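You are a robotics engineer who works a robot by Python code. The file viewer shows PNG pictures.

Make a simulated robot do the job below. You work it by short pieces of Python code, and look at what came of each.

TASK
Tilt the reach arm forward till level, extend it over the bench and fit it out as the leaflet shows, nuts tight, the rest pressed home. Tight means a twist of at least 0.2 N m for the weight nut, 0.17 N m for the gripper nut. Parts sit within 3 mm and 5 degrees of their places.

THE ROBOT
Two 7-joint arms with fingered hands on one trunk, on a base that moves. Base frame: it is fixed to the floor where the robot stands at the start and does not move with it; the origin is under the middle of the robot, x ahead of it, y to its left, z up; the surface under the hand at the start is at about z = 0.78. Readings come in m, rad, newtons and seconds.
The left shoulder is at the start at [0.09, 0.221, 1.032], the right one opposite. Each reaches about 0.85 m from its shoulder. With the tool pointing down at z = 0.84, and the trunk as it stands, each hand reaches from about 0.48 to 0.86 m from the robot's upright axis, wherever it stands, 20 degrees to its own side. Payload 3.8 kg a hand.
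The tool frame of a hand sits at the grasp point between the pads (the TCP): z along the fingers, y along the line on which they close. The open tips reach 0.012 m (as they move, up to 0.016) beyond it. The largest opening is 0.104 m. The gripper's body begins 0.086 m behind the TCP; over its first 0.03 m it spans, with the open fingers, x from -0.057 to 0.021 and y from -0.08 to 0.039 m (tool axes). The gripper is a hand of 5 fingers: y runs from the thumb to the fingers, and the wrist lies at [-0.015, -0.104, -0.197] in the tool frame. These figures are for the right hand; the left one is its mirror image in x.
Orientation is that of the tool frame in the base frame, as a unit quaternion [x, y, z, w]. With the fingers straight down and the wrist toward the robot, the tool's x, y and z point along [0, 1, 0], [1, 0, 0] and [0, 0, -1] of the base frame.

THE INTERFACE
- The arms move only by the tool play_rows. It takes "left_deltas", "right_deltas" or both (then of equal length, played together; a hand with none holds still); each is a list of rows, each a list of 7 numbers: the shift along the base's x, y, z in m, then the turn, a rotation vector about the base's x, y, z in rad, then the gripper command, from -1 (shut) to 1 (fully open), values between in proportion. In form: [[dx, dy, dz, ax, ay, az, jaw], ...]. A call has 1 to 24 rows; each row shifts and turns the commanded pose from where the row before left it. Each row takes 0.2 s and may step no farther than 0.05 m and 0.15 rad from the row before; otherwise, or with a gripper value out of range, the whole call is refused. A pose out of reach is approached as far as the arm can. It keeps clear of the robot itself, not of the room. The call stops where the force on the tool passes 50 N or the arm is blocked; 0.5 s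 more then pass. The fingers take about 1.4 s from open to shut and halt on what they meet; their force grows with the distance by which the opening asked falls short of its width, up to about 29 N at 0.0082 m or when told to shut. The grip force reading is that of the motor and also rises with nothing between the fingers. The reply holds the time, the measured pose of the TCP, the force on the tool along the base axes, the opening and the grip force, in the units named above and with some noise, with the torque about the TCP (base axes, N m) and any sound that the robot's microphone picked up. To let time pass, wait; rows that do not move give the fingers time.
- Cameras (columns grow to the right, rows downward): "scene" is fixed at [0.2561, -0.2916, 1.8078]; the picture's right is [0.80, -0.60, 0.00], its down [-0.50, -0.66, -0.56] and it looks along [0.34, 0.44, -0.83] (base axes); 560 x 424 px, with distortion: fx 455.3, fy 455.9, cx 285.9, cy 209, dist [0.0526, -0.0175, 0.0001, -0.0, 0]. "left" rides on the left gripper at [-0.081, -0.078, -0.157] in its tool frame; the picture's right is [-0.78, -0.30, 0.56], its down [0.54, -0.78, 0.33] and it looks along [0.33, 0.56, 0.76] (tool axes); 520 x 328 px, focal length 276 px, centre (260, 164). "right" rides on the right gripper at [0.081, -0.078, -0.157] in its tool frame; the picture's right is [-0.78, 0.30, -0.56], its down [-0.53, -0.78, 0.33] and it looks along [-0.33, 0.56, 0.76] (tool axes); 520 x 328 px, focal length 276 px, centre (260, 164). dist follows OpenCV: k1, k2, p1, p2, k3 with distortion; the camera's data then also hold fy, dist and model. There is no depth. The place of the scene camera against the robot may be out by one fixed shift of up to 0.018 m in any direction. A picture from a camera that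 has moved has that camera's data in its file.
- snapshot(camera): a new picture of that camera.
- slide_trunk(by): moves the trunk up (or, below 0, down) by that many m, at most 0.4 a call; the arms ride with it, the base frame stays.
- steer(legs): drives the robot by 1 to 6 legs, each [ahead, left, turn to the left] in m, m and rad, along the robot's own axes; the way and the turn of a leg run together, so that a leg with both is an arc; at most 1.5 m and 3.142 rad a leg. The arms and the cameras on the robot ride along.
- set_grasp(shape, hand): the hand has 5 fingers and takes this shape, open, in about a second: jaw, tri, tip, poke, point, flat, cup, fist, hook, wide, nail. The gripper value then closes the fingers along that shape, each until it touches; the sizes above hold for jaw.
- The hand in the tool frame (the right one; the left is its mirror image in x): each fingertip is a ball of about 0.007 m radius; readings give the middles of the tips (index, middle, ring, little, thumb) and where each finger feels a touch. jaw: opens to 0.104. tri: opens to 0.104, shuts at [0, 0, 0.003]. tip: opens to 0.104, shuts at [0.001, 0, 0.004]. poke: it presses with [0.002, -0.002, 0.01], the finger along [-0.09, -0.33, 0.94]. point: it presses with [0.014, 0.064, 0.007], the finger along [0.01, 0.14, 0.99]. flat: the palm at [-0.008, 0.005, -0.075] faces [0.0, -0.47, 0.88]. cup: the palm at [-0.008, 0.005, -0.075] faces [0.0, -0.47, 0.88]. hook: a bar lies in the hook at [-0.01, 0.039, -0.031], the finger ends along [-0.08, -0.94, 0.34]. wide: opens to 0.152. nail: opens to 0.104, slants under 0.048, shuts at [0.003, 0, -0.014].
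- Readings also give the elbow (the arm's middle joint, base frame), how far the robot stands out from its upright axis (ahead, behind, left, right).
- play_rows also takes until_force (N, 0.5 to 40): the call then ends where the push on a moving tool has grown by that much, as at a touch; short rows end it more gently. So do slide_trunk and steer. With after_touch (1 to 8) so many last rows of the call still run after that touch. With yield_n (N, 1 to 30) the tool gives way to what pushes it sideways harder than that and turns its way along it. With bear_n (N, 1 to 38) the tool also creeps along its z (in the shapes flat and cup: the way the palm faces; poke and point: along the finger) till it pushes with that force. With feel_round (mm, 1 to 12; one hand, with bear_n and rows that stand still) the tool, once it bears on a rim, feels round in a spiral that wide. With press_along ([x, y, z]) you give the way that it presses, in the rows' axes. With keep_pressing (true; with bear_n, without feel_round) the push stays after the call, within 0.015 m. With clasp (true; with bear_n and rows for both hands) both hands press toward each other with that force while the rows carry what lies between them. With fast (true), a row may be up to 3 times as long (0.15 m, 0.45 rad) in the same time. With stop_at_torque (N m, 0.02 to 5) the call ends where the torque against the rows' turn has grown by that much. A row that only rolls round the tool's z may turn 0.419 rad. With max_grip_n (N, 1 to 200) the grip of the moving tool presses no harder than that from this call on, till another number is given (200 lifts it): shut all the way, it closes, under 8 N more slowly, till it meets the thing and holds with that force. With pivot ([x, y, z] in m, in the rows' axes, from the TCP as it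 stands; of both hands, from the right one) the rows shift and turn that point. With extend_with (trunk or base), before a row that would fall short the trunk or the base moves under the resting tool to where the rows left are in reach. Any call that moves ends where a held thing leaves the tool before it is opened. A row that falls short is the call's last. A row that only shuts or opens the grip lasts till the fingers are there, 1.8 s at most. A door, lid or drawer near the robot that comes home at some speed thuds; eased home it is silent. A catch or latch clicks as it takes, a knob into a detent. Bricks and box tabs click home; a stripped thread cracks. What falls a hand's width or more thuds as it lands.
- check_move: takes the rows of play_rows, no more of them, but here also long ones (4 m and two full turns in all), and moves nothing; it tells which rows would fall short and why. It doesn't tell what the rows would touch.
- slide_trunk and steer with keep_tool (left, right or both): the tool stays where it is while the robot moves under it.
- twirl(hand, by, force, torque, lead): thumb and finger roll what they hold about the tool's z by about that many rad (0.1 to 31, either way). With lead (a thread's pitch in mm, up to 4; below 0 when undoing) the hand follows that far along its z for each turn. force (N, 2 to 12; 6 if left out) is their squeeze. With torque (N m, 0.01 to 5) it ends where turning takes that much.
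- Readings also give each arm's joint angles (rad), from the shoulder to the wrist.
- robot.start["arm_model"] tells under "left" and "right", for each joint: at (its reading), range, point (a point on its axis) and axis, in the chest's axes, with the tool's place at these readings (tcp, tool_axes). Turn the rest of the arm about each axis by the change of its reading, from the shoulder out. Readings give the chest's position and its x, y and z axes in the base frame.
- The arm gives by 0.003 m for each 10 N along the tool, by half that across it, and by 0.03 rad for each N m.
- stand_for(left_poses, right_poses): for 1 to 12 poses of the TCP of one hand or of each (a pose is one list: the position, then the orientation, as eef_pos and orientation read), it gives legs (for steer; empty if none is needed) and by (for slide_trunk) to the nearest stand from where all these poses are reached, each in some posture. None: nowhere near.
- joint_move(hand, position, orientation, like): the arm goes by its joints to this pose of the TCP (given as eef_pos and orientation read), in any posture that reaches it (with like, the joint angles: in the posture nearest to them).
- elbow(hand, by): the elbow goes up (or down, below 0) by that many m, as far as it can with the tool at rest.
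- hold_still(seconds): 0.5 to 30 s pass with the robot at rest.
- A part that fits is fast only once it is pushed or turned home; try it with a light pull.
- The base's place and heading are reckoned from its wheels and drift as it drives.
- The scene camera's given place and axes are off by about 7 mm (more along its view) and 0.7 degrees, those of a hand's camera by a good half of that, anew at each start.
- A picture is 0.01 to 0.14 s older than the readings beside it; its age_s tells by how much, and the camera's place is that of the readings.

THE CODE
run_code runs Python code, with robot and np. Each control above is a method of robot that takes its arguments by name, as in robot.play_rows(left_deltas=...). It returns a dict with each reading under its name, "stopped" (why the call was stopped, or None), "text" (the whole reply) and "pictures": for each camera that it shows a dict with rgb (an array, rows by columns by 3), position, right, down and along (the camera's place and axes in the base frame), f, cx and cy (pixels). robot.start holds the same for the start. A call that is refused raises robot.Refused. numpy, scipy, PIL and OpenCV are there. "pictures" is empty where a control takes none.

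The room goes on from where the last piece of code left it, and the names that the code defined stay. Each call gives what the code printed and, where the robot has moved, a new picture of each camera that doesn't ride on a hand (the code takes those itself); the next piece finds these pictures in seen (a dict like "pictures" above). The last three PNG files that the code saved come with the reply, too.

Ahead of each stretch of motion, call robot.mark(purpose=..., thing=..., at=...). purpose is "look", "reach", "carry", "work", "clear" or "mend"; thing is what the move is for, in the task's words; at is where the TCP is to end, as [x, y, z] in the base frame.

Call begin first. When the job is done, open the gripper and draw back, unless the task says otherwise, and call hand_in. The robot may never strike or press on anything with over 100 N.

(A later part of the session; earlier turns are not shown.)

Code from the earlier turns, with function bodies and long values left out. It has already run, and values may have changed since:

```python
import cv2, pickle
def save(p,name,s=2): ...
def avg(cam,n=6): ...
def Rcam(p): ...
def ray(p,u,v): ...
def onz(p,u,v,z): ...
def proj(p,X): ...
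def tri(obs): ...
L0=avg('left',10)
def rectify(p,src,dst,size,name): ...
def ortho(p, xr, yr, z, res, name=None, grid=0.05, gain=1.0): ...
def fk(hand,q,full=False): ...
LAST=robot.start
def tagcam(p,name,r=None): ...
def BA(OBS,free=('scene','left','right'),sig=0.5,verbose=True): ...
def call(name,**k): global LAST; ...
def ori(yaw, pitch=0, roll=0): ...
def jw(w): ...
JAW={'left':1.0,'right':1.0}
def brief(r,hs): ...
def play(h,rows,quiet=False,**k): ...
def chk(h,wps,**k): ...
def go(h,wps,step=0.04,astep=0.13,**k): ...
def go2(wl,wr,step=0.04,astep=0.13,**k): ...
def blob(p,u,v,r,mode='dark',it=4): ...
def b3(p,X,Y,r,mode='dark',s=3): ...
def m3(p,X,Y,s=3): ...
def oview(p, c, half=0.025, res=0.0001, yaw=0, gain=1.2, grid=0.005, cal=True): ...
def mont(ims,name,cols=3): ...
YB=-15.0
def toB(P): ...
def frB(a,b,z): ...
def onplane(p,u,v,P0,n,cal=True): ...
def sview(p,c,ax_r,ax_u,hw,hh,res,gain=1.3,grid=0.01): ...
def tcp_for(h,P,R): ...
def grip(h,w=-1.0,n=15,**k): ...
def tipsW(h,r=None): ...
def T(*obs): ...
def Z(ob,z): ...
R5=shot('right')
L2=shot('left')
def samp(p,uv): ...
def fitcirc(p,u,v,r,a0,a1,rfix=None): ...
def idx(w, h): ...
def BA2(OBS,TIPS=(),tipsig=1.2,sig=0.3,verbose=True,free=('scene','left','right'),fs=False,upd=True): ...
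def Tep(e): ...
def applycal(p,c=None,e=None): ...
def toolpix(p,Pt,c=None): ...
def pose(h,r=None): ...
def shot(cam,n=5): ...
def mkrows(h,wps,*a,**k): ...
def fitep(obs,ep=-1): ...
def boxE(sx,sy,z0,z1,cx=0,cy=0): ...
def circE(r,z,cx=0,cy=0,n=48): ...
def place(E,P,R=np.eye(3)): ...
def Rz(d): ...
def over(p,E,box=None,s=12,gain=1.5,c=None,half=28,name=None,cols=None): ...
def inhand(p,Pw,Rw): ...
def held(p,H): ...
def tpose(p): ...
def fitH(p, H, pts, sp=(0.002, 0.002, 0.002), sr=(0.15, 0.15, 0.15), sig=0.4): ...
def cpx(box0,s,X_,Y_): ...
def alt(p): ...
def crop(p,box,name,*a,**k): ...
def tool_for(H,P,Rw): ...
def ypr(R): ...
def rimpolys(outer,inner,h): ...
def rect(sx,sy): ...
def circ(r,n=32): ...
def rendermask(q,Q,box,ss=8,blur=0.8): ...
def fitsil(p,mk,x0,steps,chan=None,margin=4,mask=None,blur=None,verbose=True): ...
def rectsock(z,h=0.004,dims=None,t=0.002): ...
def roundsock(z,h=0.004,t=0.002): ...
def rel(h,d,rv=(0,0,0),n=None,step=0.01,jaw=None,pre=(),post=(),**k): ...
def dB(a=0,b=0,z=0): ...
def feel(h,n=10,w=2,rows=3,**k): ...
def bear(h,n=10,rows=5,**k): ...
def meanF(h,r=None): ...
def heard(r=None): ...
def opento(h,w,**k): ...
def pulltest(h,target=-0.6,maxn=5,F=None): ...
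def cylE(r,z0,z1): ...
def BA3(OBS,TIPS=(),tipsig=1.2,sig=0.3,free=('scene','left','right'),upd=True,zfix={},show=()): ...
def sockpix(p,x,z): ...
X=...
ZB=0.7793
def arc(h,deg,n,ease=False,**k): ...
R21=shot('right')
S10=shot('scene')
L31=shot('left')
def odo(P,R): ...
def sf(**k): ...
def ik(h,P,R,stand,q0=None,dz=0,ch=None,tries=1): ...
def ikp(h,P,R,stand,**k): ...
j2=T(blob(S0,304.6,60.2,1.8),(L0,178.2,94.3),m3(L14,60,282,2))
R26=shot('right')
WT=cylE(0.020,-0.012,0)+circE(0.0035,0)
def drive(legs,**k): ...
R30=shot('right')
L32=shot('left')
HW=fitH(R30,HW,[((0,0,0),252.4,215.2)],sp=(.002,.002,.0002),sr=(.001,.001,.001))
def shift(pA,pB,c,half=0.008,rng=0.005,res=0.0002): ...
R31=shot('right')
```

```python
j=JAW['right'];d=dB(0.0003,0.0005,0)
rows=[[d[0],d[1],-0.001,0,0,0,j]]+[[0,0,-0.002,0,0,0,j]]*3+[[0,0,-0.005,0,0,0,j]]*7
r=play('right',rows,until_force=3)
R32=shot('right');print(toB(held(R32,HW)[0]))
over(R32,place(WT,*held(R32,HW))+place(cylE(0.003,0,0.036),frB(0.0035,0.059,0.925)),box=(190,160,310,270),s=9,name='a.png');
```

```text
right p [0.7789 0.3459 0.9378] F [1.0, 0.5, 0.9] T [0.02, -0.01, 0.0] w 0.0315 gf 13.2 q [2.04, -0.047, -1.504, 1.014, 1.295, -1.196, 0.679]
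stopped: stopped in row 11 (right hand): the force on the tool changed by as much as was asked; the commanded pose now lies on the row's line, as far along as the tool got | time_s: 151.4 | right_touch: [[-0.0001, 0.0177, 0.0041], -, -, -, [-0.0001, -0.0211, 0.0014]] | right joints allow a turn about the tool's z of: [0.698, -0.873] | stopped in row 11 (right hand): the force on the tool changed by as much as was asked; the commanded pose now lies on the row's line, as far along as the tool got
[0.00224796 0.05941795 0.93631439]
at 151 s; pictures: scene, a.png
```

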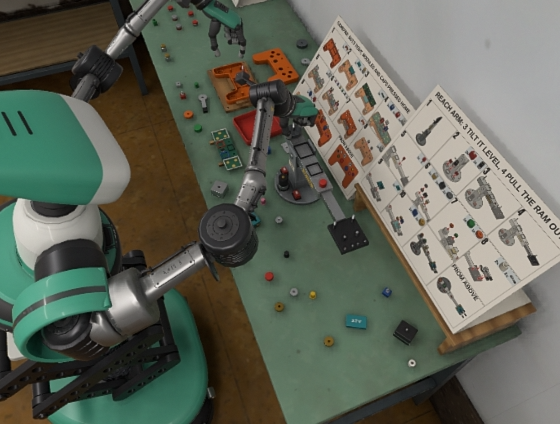

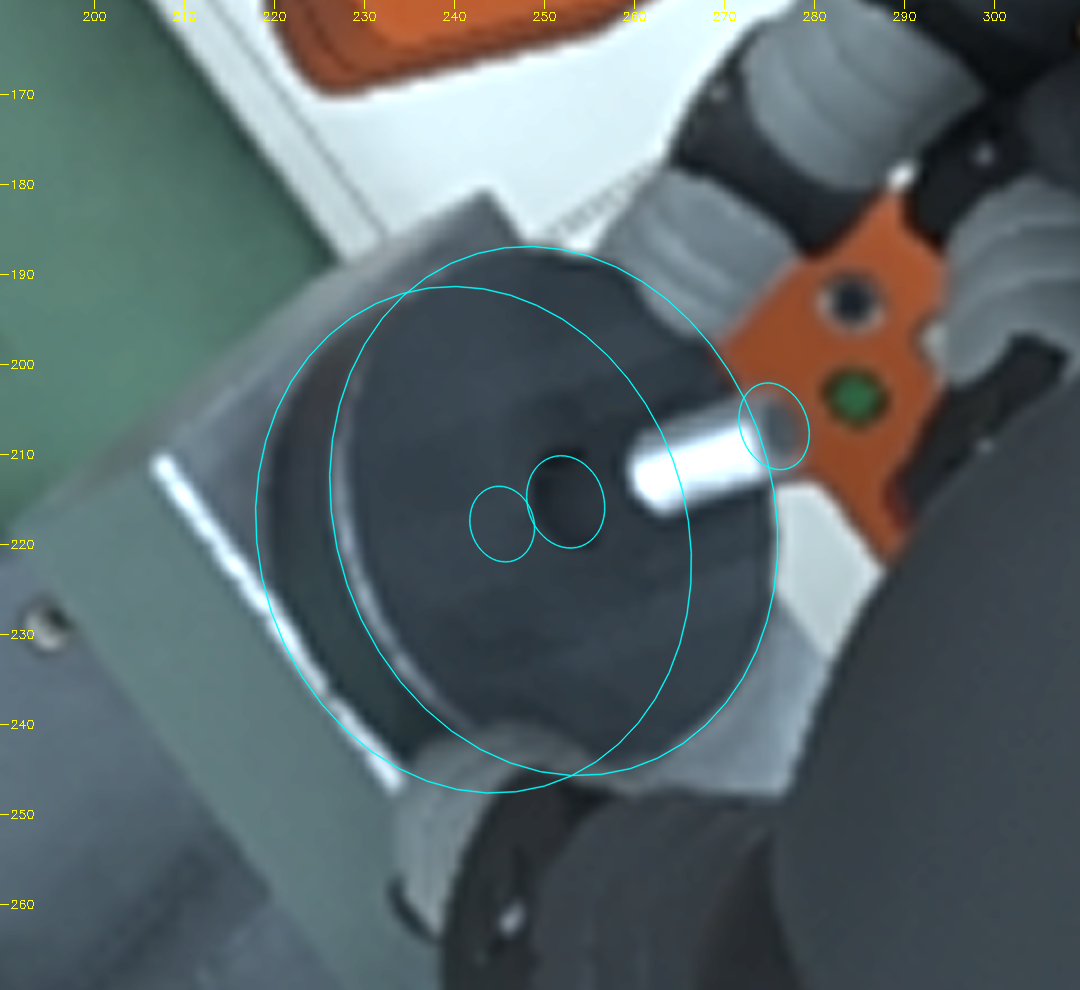

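```python
robot.mark(purpose='clear',thing='counterweight',at=frB(-0.02,0.04,0.99).tolist())
opento('right',0.054,quiet=True);print(heard())
p,R=pose('right')
Rs=ori(YB+30,3,-30);sc=np.r_[X['step'][:2],0.7985];Ps=tcp_for('right',sc,Rs)
ikp('right',frB(0.002,-0.006,0.965),ori(YB,3,-30),(-0.638,-0.09,0))
w=[(p+dB(-0.003,0,0.045),),(frB(-0.05,-0.1,1.0),ori(YB+25,0,-8)),(frB(-0.05,-0.33,0.99),ori(YB+28,3,-22)),(frB(-0.03,-0.47,0.92),Rs),(Ps+dB(-0.035,-0.003,0.045),Rs,jw(0.052))]
r=chk('right',w[:-1]+[(Ps,)])
robot.mark(purpose='reach',thing='black stepper motor',at=Ps.tolist())
if 'every row' in r['text']:
    rel('right',dB(-0.002,0,0.04),n=2,quiet=True)
    go('right',w[1:3],step=0.042)
    R33=shot('right')
    go('right',w[3:],step=0.036)
    R34=shot('right');save(R33,'a.png',2);save(R34,'b.png',3)
```

```text
[]
right [ 0.002 -0.006  0.965] err 0.0 [ 2.07 -0.3  -1.52  0.79  0.86 -1.73  0.8 ] elbow [-0.28 -0.2   1.09]
right 20 rows: every row is in reach
right fingertips at the last pose, as now bent (base frame): [[0.712, -0.176, 0.8], [0.669, -0.168, 0.846], [0.669, -0.177, 0.863], [0.668, -0.186, 0.873], [0.646, -0.192, 0.797]]
right p [ 0.6251 -0.014   0.9915] F [-0.2, -0.4, 0.4] T [-0.01, 0.01, -0.02] w 0.0533 gf 0.0 q [2.129, 1.082, -1.452, 1.946, 1.248, -1.319, 0.288]
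stopped: None | time_s: 156.6 | right joints allow a turn about the tool's z of: [2.793, -2.967]
right p [ 0.6472 -0.1785  0.8475] F [-0.2, -0.4, 0.5] T [-0.01, 0.04, -0.02] w 0.0516 gf 0.0 q [1.869, 1.265, -1.618, 1.728, 1.047, -0.82, -0.005]
stopped: None | time_s: 158.7 | right joints allow a turn about the tool's z of: [2.967, -2.793]
at 159 s; pictures: scene, a.png, b.png
```

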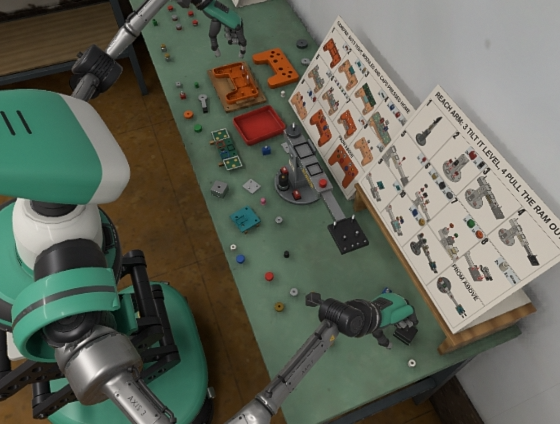

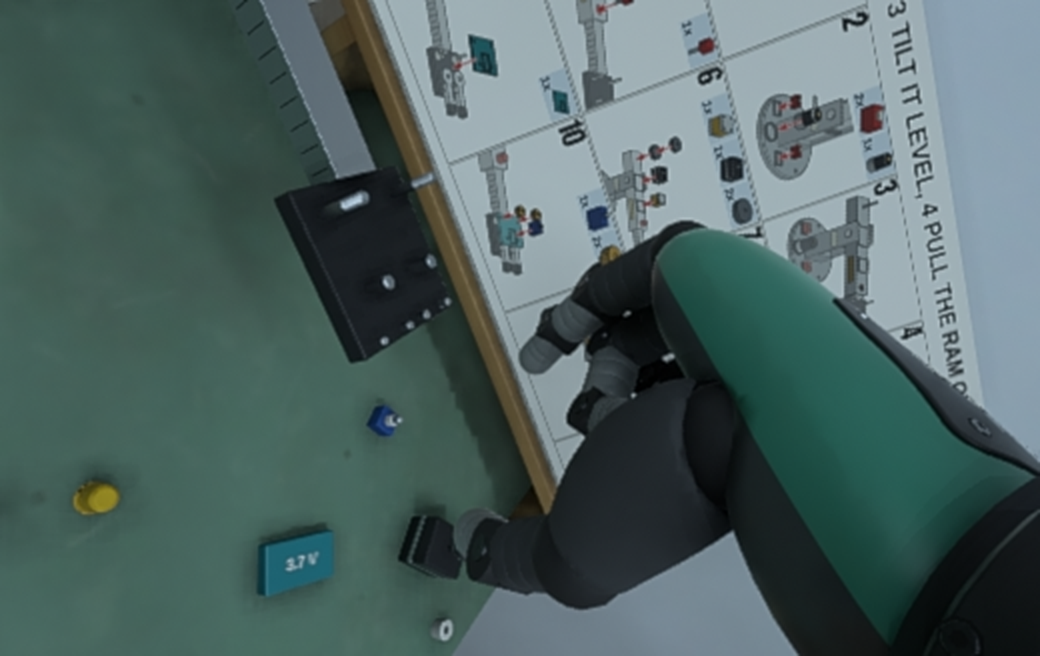

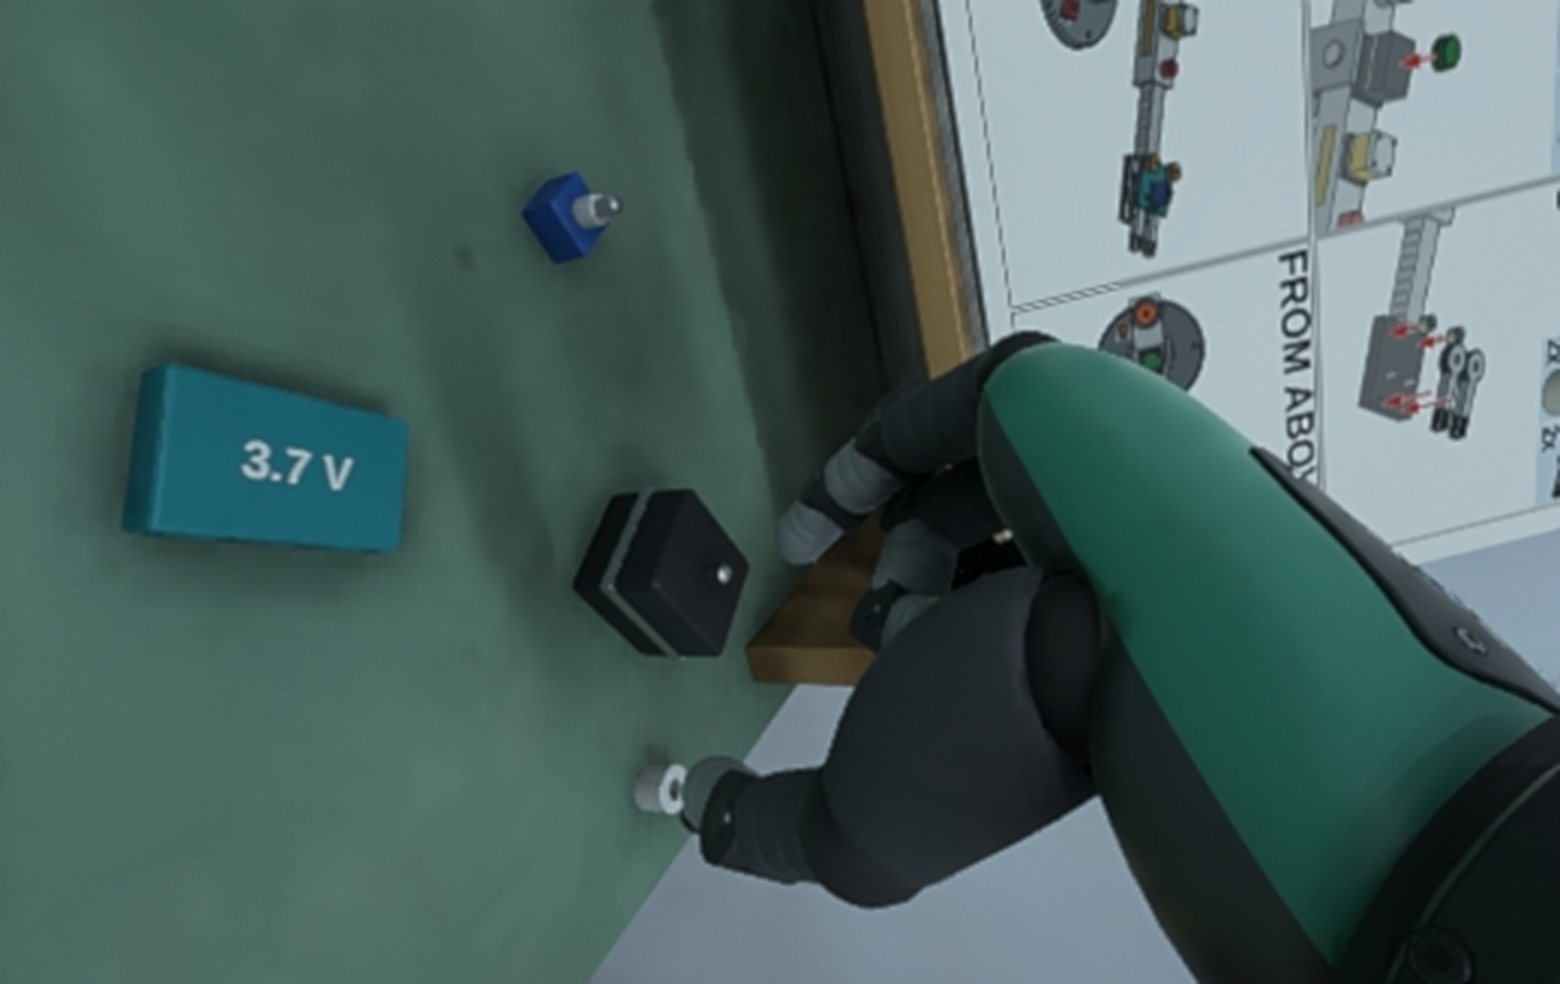

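```python
STP=boxE(0.036,0.031,0,0.030)+circE(0.0025,0.038)
cs=np.r_[X['step'][:2],ZB]
mont([over(p,place(STP,cs,Rz(YB+120)),s=11,half=38,gain=2) for p in (R34,R26)],'a.png')
print(toB(tpose(R34)[0]),toB(pose('right')[0]))
```

```text
[ 0.01264268 -0.48361046  0.84718851] [ 0.01324289 -0.48392527  0.8475    ]
at 159 s; pictures: a.png
```

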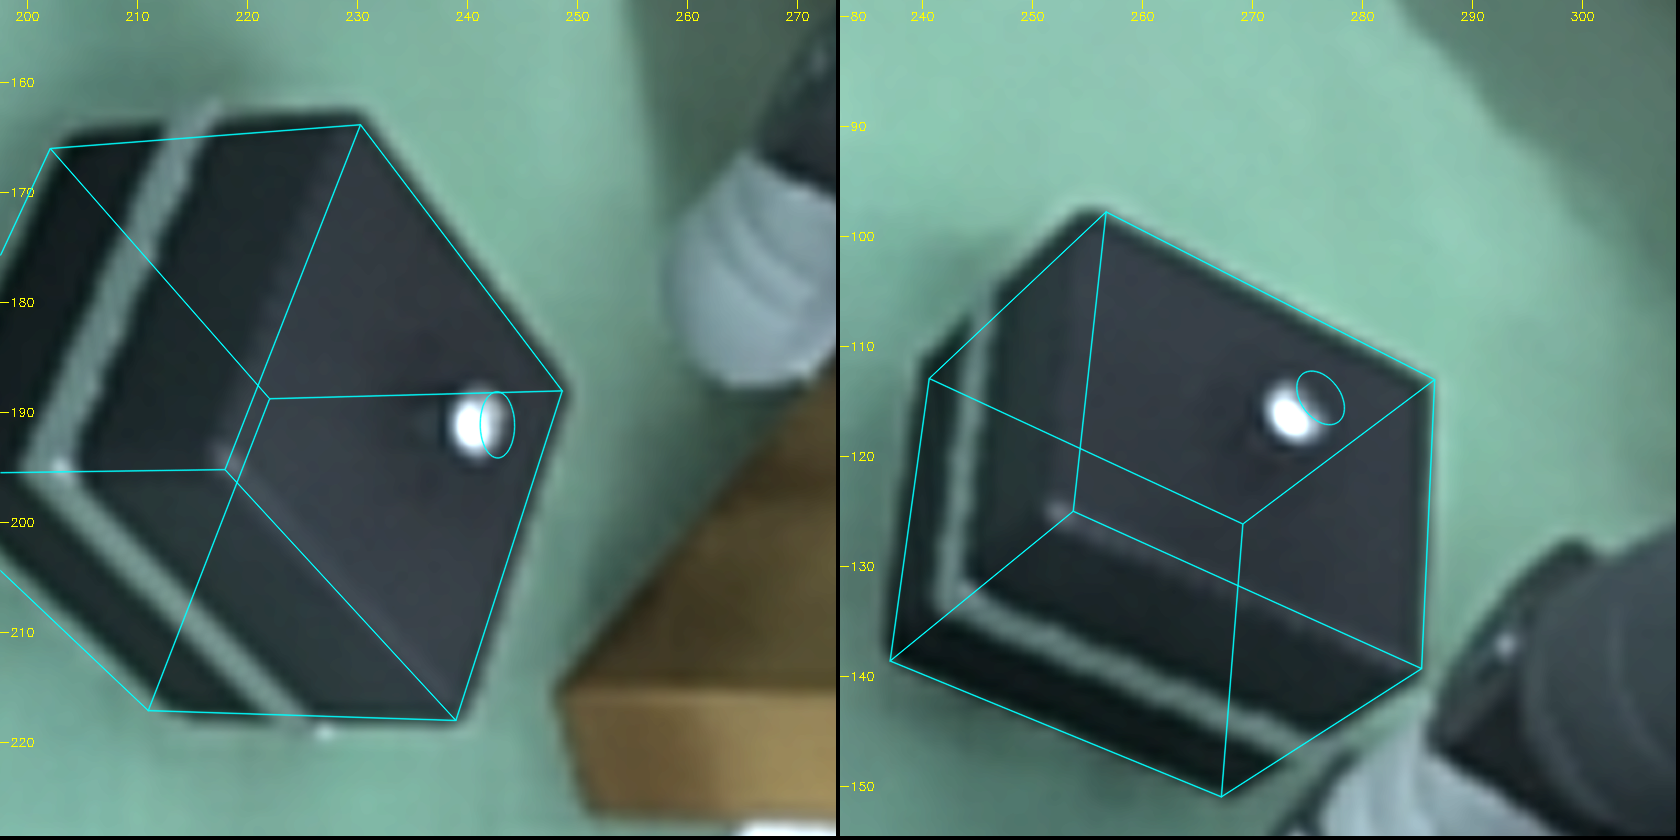

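```python
STP=boxE(0.0375,0.032,0,0.030)+circE(0.0025,0.036)
Ps=tcp_for('right',np.r_[X['step'][:2],0.7995],Rs)+Rs@np.array([0,0.001,0])
go('right',[(Ps+dB(-0.004,0,0.030),Rs,jw(0.048))],step=0.016,quiet=True)
r=go('right',[(Ps,Rs)],step=0.006,until_force=4)
R35=shot('right',3)
if not r['stopped']: grip('right',n=16)
R36=shot('right');print(LAST['right_fingertips'])
mont([over(p,place(STP,cs,Rz(YB+120)),s=9,half=48,gain=2,c=cs+[0,0,0.015]) for p in (R35,R36)],'a.png')
```

```text
right p [ 0.6805 -0.1844  0.8051] F [-0.2, -0.1, 0.3] T [0.01, 0.0, -0.02] w 0.0487 gf 0.1 q [1.782, 1.143, -1.627, 1.557, 1.018, -0.714, -0.01]
stopped: None | time_s: 161.5 | right joints allow a turn about the tool's z of: [2.967, -1.571]
right p [ 0.6805 -0.1848  0.8054] F [0.3, -0.2, 0.1] T [0.04, 0.01, -0.04] w 0.0313 gf 16.5 q [1.782, 1.143, -1.627, 1.557, 1.018, -0.714, -0.009]
stopped: None | time_s: 163.0 | left_mean force: [0.04, 0.09, -0.2] | right_mean force: [0.01, 0.02, 0.04] | right_touch: [[0.0009, 0.0174, 0.0025], -, -, -, [0.0006, -0.0171, 0.0027]] | right joints allow a turn about the tool's z of: [2.967, -1.571]
[[0.0003, 0.0208, 0.004], [-0.0078, -0.0034, -0.0495], [-0.0251, -0.0065, -0.0577], [-0.0363, -0.0081, -0.0645], [0.0006, -0.0218, 0.0029]]
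at 163 s; pictures: scene, a.png
```

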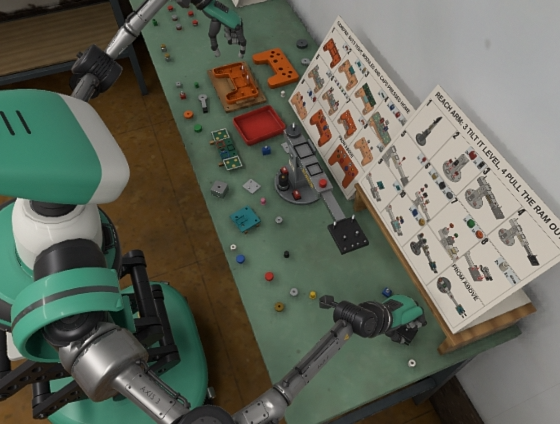

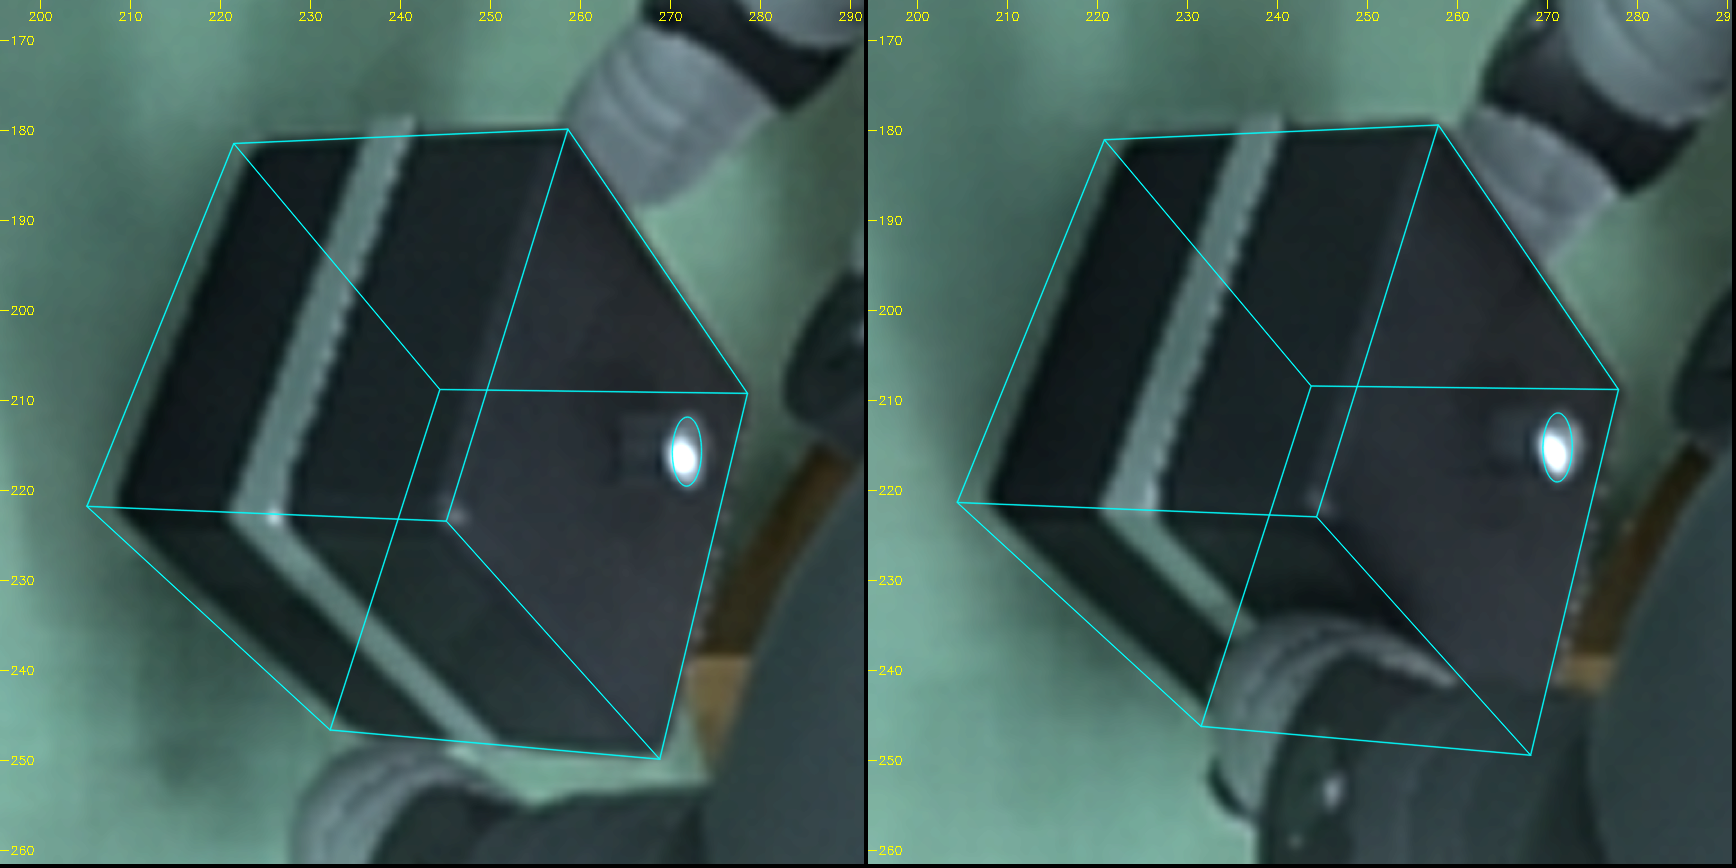

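```python
HS=inhand(R36,cs+[0,0,0.0003],Rz(YB+120))
print('leg',toB(Z(m3(R5,650,42,2),0)),toB(Z(m3(L0,783,755),0)),toB(Z(m3(L0,480,895),0)),toB(Z(m3(L2,1128,655),0)))
S12=shot('scene')
for z in (0.15,0.25,0.35): print(z,toB(Z((S12,207,390),z)),toB(Z((S12,185,325),z)))
tests={'gbpick':(frB(0.215,0.37,0.805),ori(YB,0,0)),'gbplace':(frB(0.002,-0.073,0.96),ori(YB,0,0)),'gbplace2':(frB(0.002,-0.073,0.96),ori(YB,0,-25)),'w1':(frB(0.2475,0.564,0.791),ori(YB+15,0,0)),'wplace':(frB(0.003,0.059,0.985),ori(YB-30)),'knob':(frB(-0.21,0.313,0.795),ori(YB-20)),'kplace':(frB(0.002,-0.006,0.98),ori(YB-30)),'jaw':(frB(0.235,0.46,0.79),ori(YB+30))}
for s in [(-0.60,0.15,0),(-0.55,0.15,0),(-0.52,0.15,0),(-0.58,0.2,-20),(-0.55,0.2,-20)]:
    print(s,{k:(round(ik('left',*v,s)[0],1),round(ik('left',*v,s)[1][3],2)) for k,v in tests.items()})
print(sf(left=[tests['w1'],tests['gbpick'],tests['jaw']]));print(sf(left=[tests['w1'],tests['gbpick'],tests['gbplace2']]))
crop(S12,(0,200,280,424),'a.png',5);
```

```text
leg [-0.29604978  1.4746422   0.        ] [-0.15640237  0.71482844  0.        ] [-0.30965308  1.48120303  0.        ] [-0.17995236 -0.52611227  0.        ]
0.15 [-0.43898482 -0.2576017   0.15      ] [-0.44958884 -0.0076249   0.15      ]
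0.25 [-0.43226345 -0.28474615  0.25      ] [-0.44222263 -0.04997045  0.25      ]
0.35 [-0.42554208 -0.31189061  0.35      ] [-0.43485643 -0.09231601  0.35      ]
(-0.6, 0.15, 0) {'gbpick': (np.float64(0.0), np.float64(0.33)), 'gbplace': (np.float64(8.3), np.float64(0.81)), 'gbplace2': (np.float64(0.0), np.float64(1.21)), 'w1': (np.float64(41.4), np.float64(0.19)), 'wplace': (np.float64(0.0), np.float64(1.37)), 'knob': (np.float64(38.3), np.float64(2.46)), 'kplace': (np.float64(0.0), np.float64(1.17)), 'jaw': (np.float64(20.2), np.float64(0.19))}
(-0.55, 0.15, 0) {'gbpick': (np.float64(0.0), np.float64(1.01)), 'gbplace': (np.float64(0.0), np.float64(1.0)), 'gbplace2': (np.float64(0.0), np.float64(1.43)), 'w1': (np.float64(5.7), np.float64(0.19)), 'wplace': (np.float64(0.0), np.float64(1.59)), 'knob': (np.float64(72.5), np.float64(2.46)), 'kplace': (np.float64(0.0), np.float64(1.41)), 'jaw': (np.float64(0.0), np.float64(0.73))}
(-0.52, 0.15, 0) {'gbpick': (np.float64(0.0), np.float64(1.23)), 'gbplace': (np.float64(0.0), np.float64(1.14)), 'gbplace2': (np.float64(0.0), np.float64(1.54)), 'w1': (np.float64(0.0), np.float64(0.71)), 'wplace': (np.float64(0.0), np.float64(1.7)), 'knob': (np.float64(92.7), np.float64(2.46)), 'kplace': (np.float64(0.0), np.float64(1.52)), 'jaw': (np.float64(0.0), np.float64(1.01))}
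(-0.58, 0.2, -20) {'gbpick': (np.float64(0.0), np.float64(1.29)), 'gbplace': (np.float64(0.0), np.float64(1.15)), 'gbplace2': (np.float64(0.0), np.float64(1.55)), 'w1': (np.float64(0.0), np.float64(0.84)), 'wplace': (np.float64(0.0), np.float64(1.72)), 'knob': (np.float64(99.4), np.float64(2.46)), 'kplace': (np.float64(0.0), np.float64(1.54)), 'jaw': (np.float64(0.0), np.float64(1.1))}
(-0.55, 0.2, -20) {'gbpick': (np.float64(0.0), np.float64(1.46)), 'gbplace': (np.float64(0.0), np.float64(1.26)), 'gbplace2': (np.float64(0.0), np.float64(1.64)), 'w1': (np.float64(0.0), np.float64(1.08)), 'wplace': (np.float64(0.0), np.float64(1.82)), 'knob': (np.float64(119.3), np.float64(2.46)), 'kplace': (np.float64(0.0), np.float64(1.64)), 'jaw': (np.float64(0.0), np.float64(1.3))}
legs: [[0.15, 0.3, 0.0]]
by: -0.1
legs: [[0.15, 0.3, 0.0], [0.0, 0.0, -0.262]]
by: 0.0
at 163 s; pictures: scene, a.png
```

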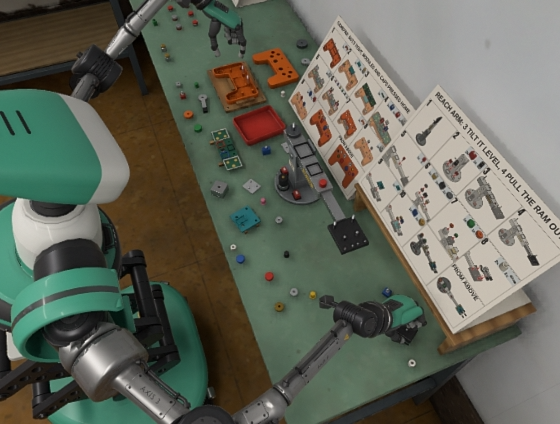

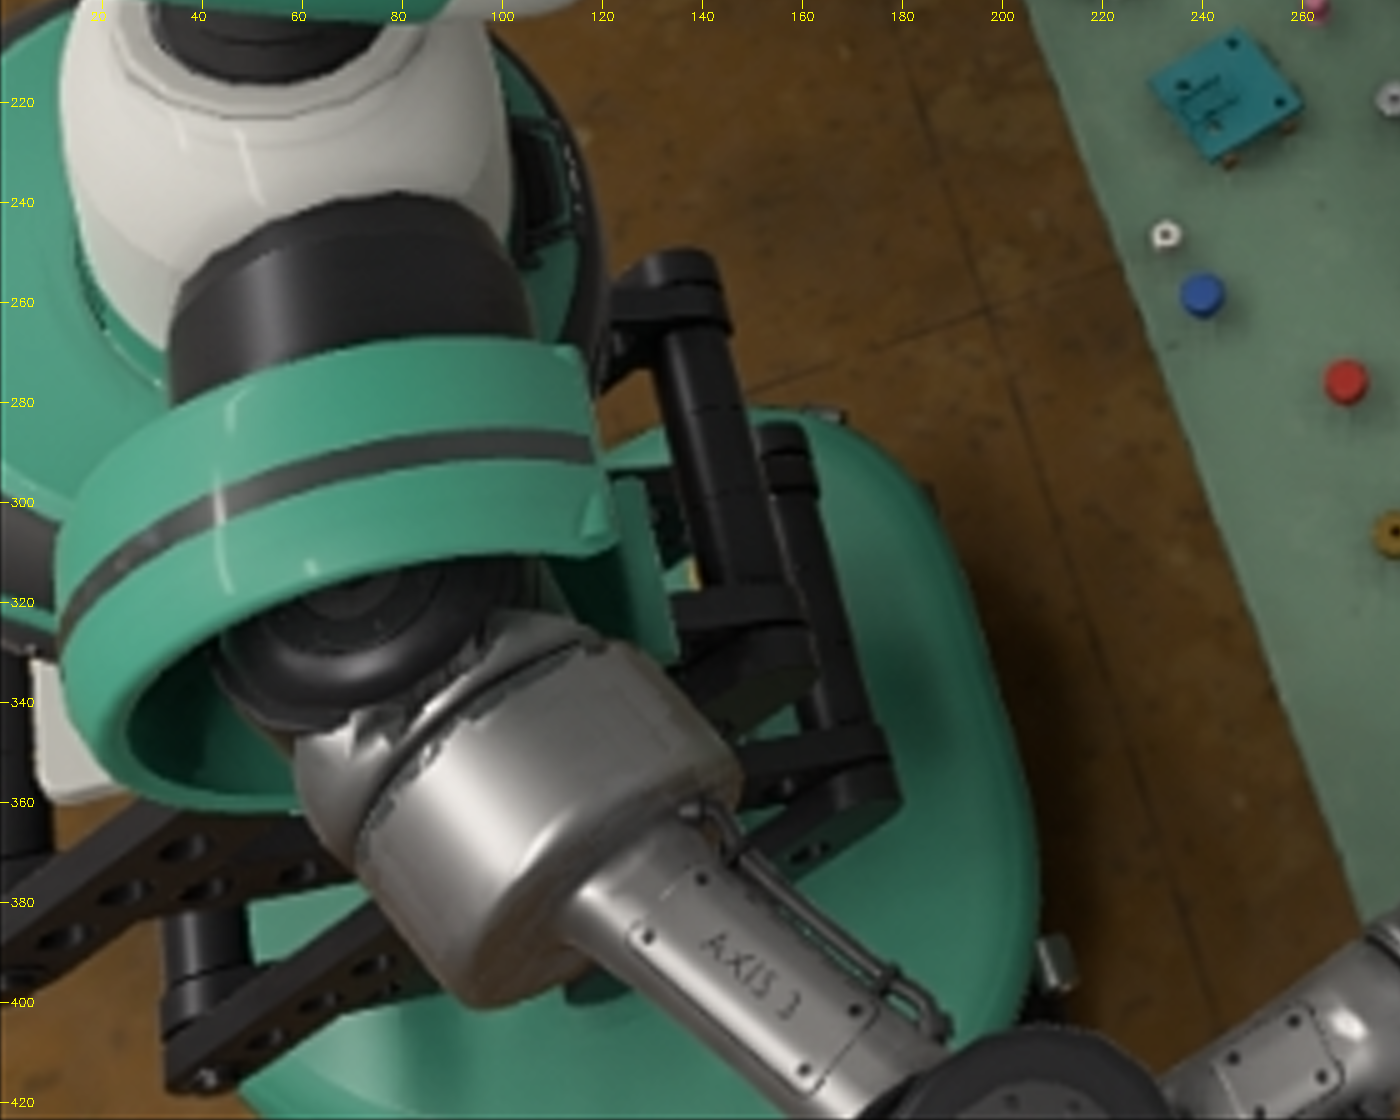

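```python
robot.mark(purpose='carry',thing='black stepper motor to its socket on the arm',at=frB(0.003,-0.006,0.951).tolist())
p,R=pose('right');_,Rt=tool_for(HS,[0,0,0],Rz(YB+90))
w=[(p+dB(-0.004,0,0.02),),(p+dB(-0.06,-0.01,0.06),),(frB(-0.11,-0.45,0.96),Rt),(frB(-0.16,-0.31,0.995),)]
r=chk('right',w)
if 'every row' in r['text']:
    rel('right',dB(-0.003,0,0.016),n=2,quiet=True)
    go('right',w[1:],step=0.036)
    R37=shot('right')
    if LAST['right_finger_force']>4:
        drive([[0.108,0.24,0.007]])
    R38=shot('right');L33=shot('left');S13=shot('scene');save(R38,'a.png',3);save(L33,'b.png',3)
    over(R38,place(STP,*held(R38,HS)),s=9,half=48,gain=2,name='c.png')
```

```text
right 12 rows: every row is in reach
right fingertips at the last pose, as now bent (base frame): [[0.546, 0.031, 0.991], [0.524, 0.057, 1.041], [0.518, 0.047, 1.056], [0.515, 0.042, 1.067], [0.504, 0.041, 0.99]]
right p [0.5241 0.0344 0.9937] F [0.7, 0.3, -1.8] T [0.0, -0.01, -0.01] w 0.0305 gf 15.8 q [2.265, 0.944, -1.508, 2.255, 1.148, -1.918, 0.956]
stopped: None | time_s: 166.8 | right_touch: [[0.0007, 0.0176, 0.0023], -, -, -, [0.0024, -0.0158, 0.0033]] | right joints allow a turn about the tool's z of: [2.094, -2.967]
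left p [0.9511 0.8621 0.9822] F [-0.8, -0.6, 1.4] T [0.02, -0.02, 0.02] w 0.0486 gf 0.1 q [1.478, 1.154, -0.531, 1.253, 1.599, -1.644, -0.342]
right p [0.6945 0.2387 0.9948] F [-0.1, -0.1, -1.8] T [0.01, 0.0, 0.01] w 0.0305 gf 16.5 q [2.264, 0.944, -1.51, 2.253, 1.148, -1.918, 0.951]
stopped: None | time_s: 168.7 | right_touch: [[0.0008, 0.0175, 0.0034], -, -, -, [0.0023, -0.0161, 0.0029]]
base [-0.532  0.15 ] 0.21768888562476008
at 169 s; pictures: scene, a.png, b.png, c.png
```

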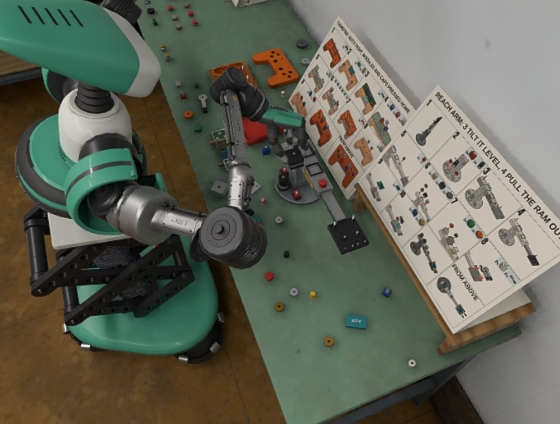

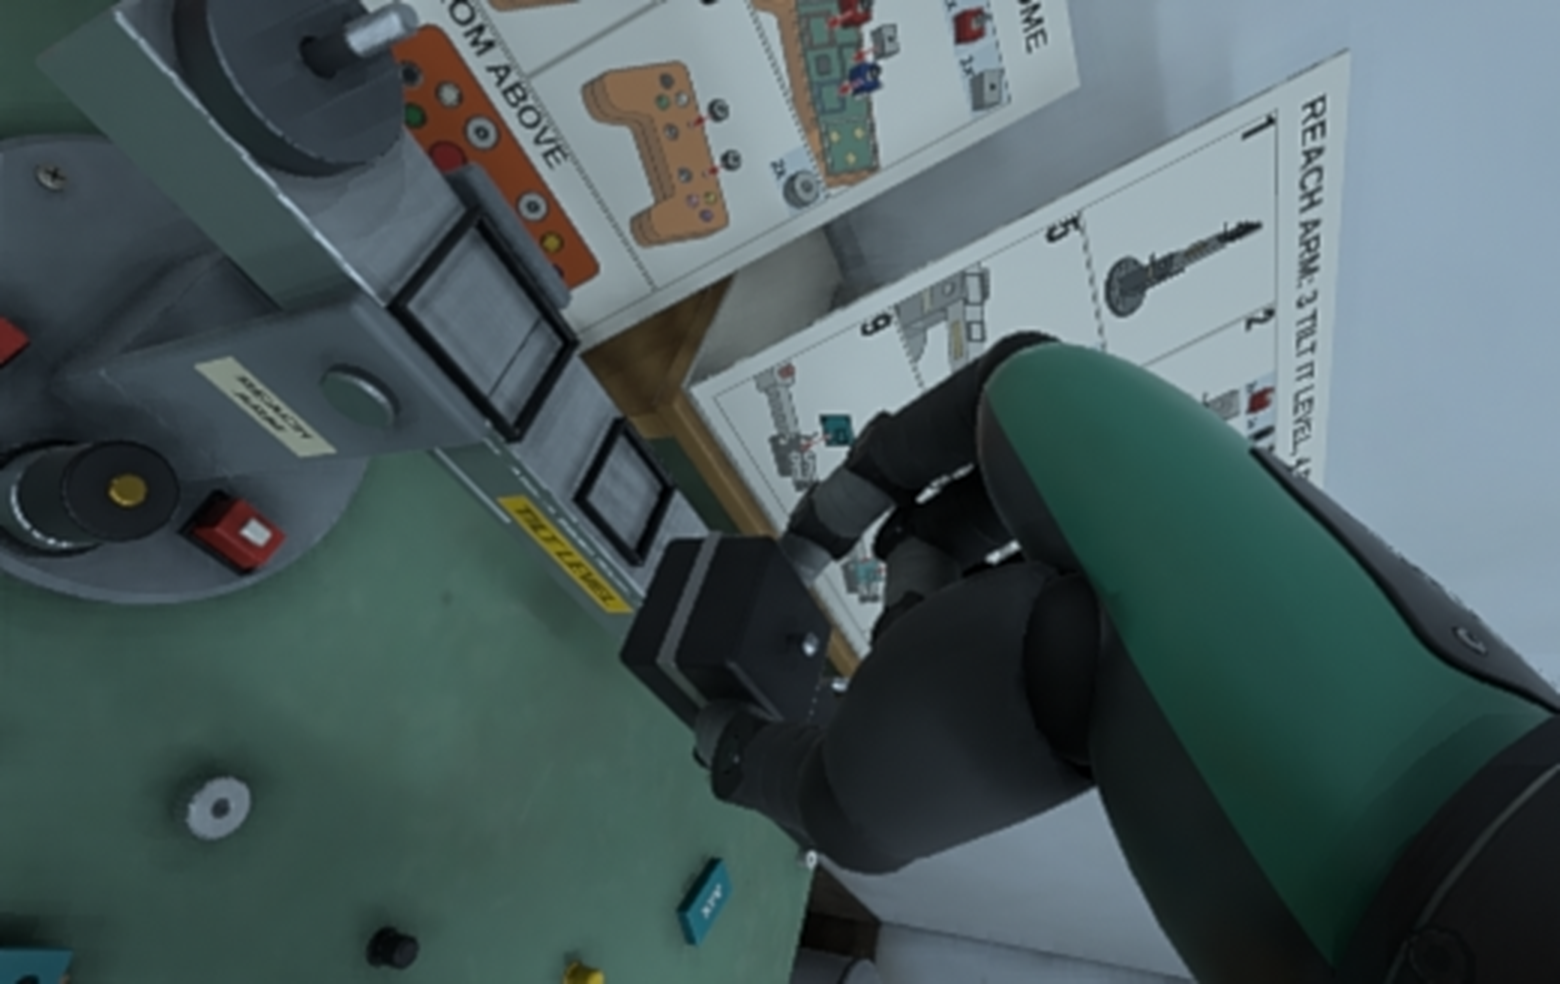

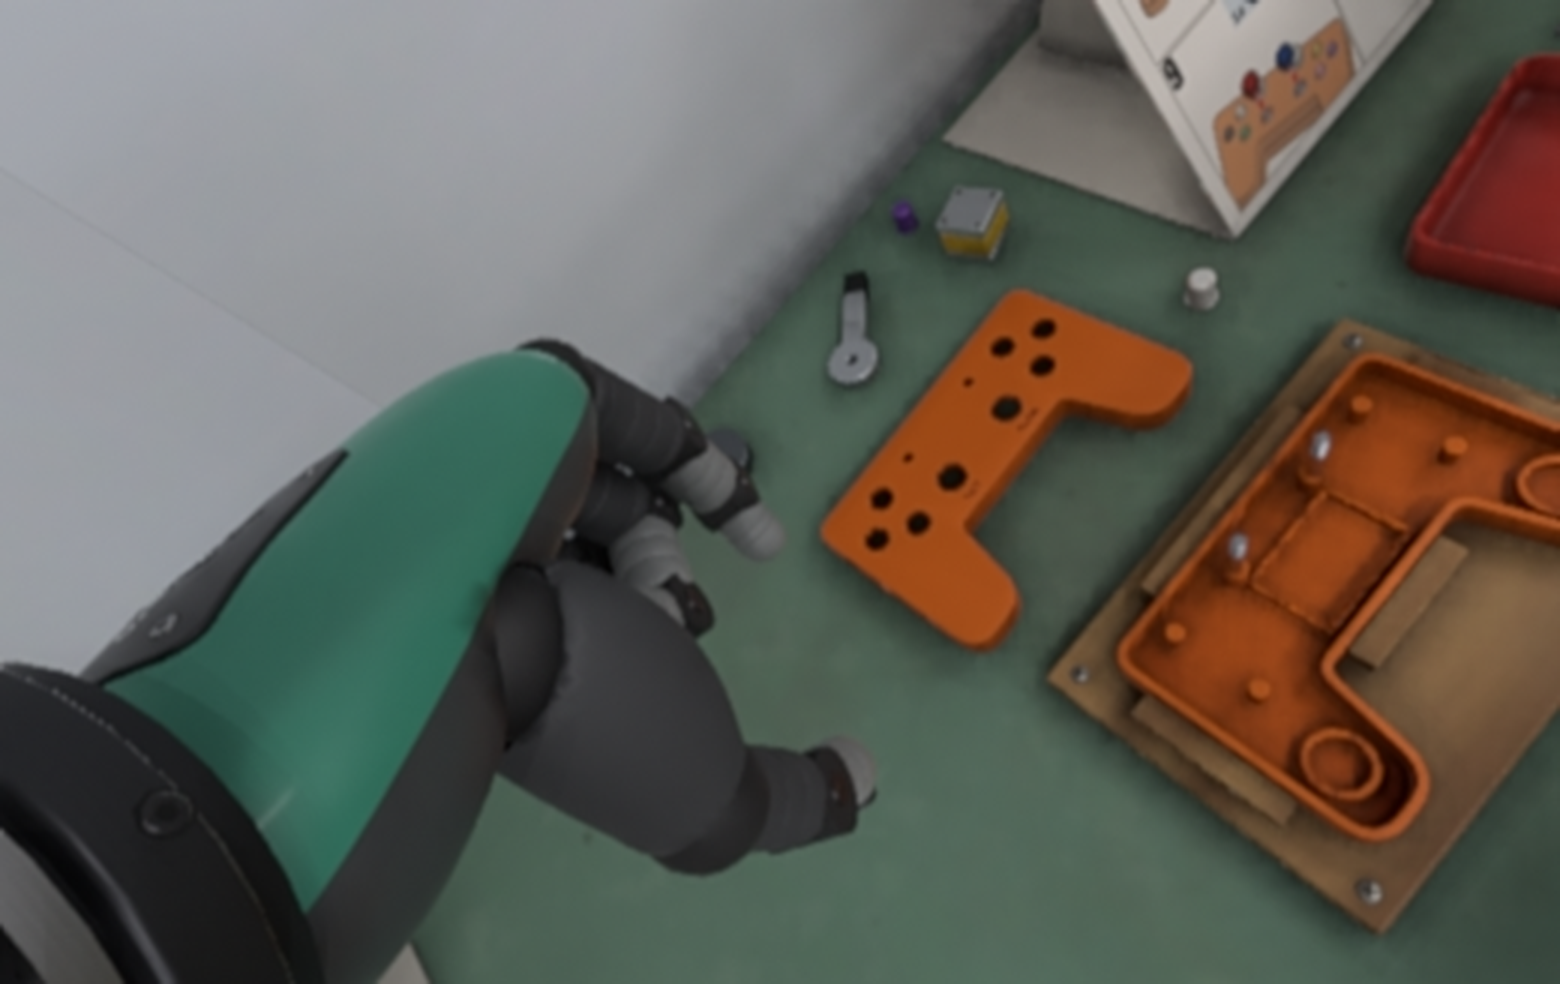

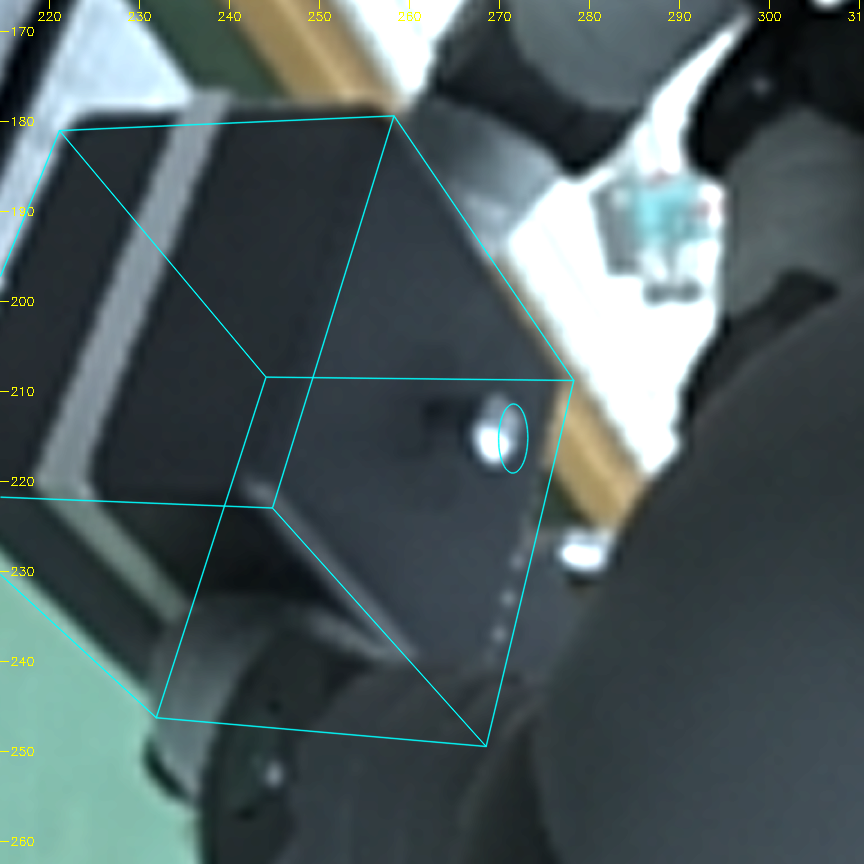

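```python
X['stud']=frB(0.0035,0.059,0.961)
fitep([(X['swR'],b3(R38,255,531,8,'white')),(X['mcap'],b3(R38,126,489,9,'yellow')),(X['screwL']*[1,1,0]+[0,0,0.7925],m3(R38,52,178)),(X['sp'],b3(R38,221,807,5)),(X['stud'],m3(R38,404,20)),(j2,b3(L33,852,359,2.5)),(X['wsp2'],b3(R38,811,859,2))])
sS=fitsil(R38,rectsock(0.925,t=0.002),[0.003,-0.006,0,0.038,0.033],[.001,.001,2,.001,.001])
sG=fitsil(R38,rectsock(0.925,t=0.002),[0.003,-0.073,0,0.029,0.029],[.001,.001,2,.001,.001],mask=lambda u,v:(u<215)|(v<174))
sG2=fitsil(R21,rectsock(0.925,t=0.002),[0.003,-0.073,0,0.029,0.029],[.001,.001,2,.001,.001])
mont([crop(p,(198,170,285,255),'/tmp/t',10,gain=2.5) for p in (R35,R38)],'a.png')
```

```text
drift [-0.0032 -0.0045  0.0015] [[0.5, 0.3], [1.5, -0.4], [-0.2, 1.9], [0.1, 0.3], [-0.4, -0.5], [-2.4, 1.6], [3.9, 2.4]]
fit [ 0.00277 -0.00681 -0.26792  0.04125  0.03558] cost 10.91
fit [ 0.00267 -0.07264 -0.09985  0.02879  0.02948] cost 13.52
fit [ 0.00291 -0.07326 -0.2218   0.02873  0.02886] cost 9.5
at 169 s; pictures: a.png
```

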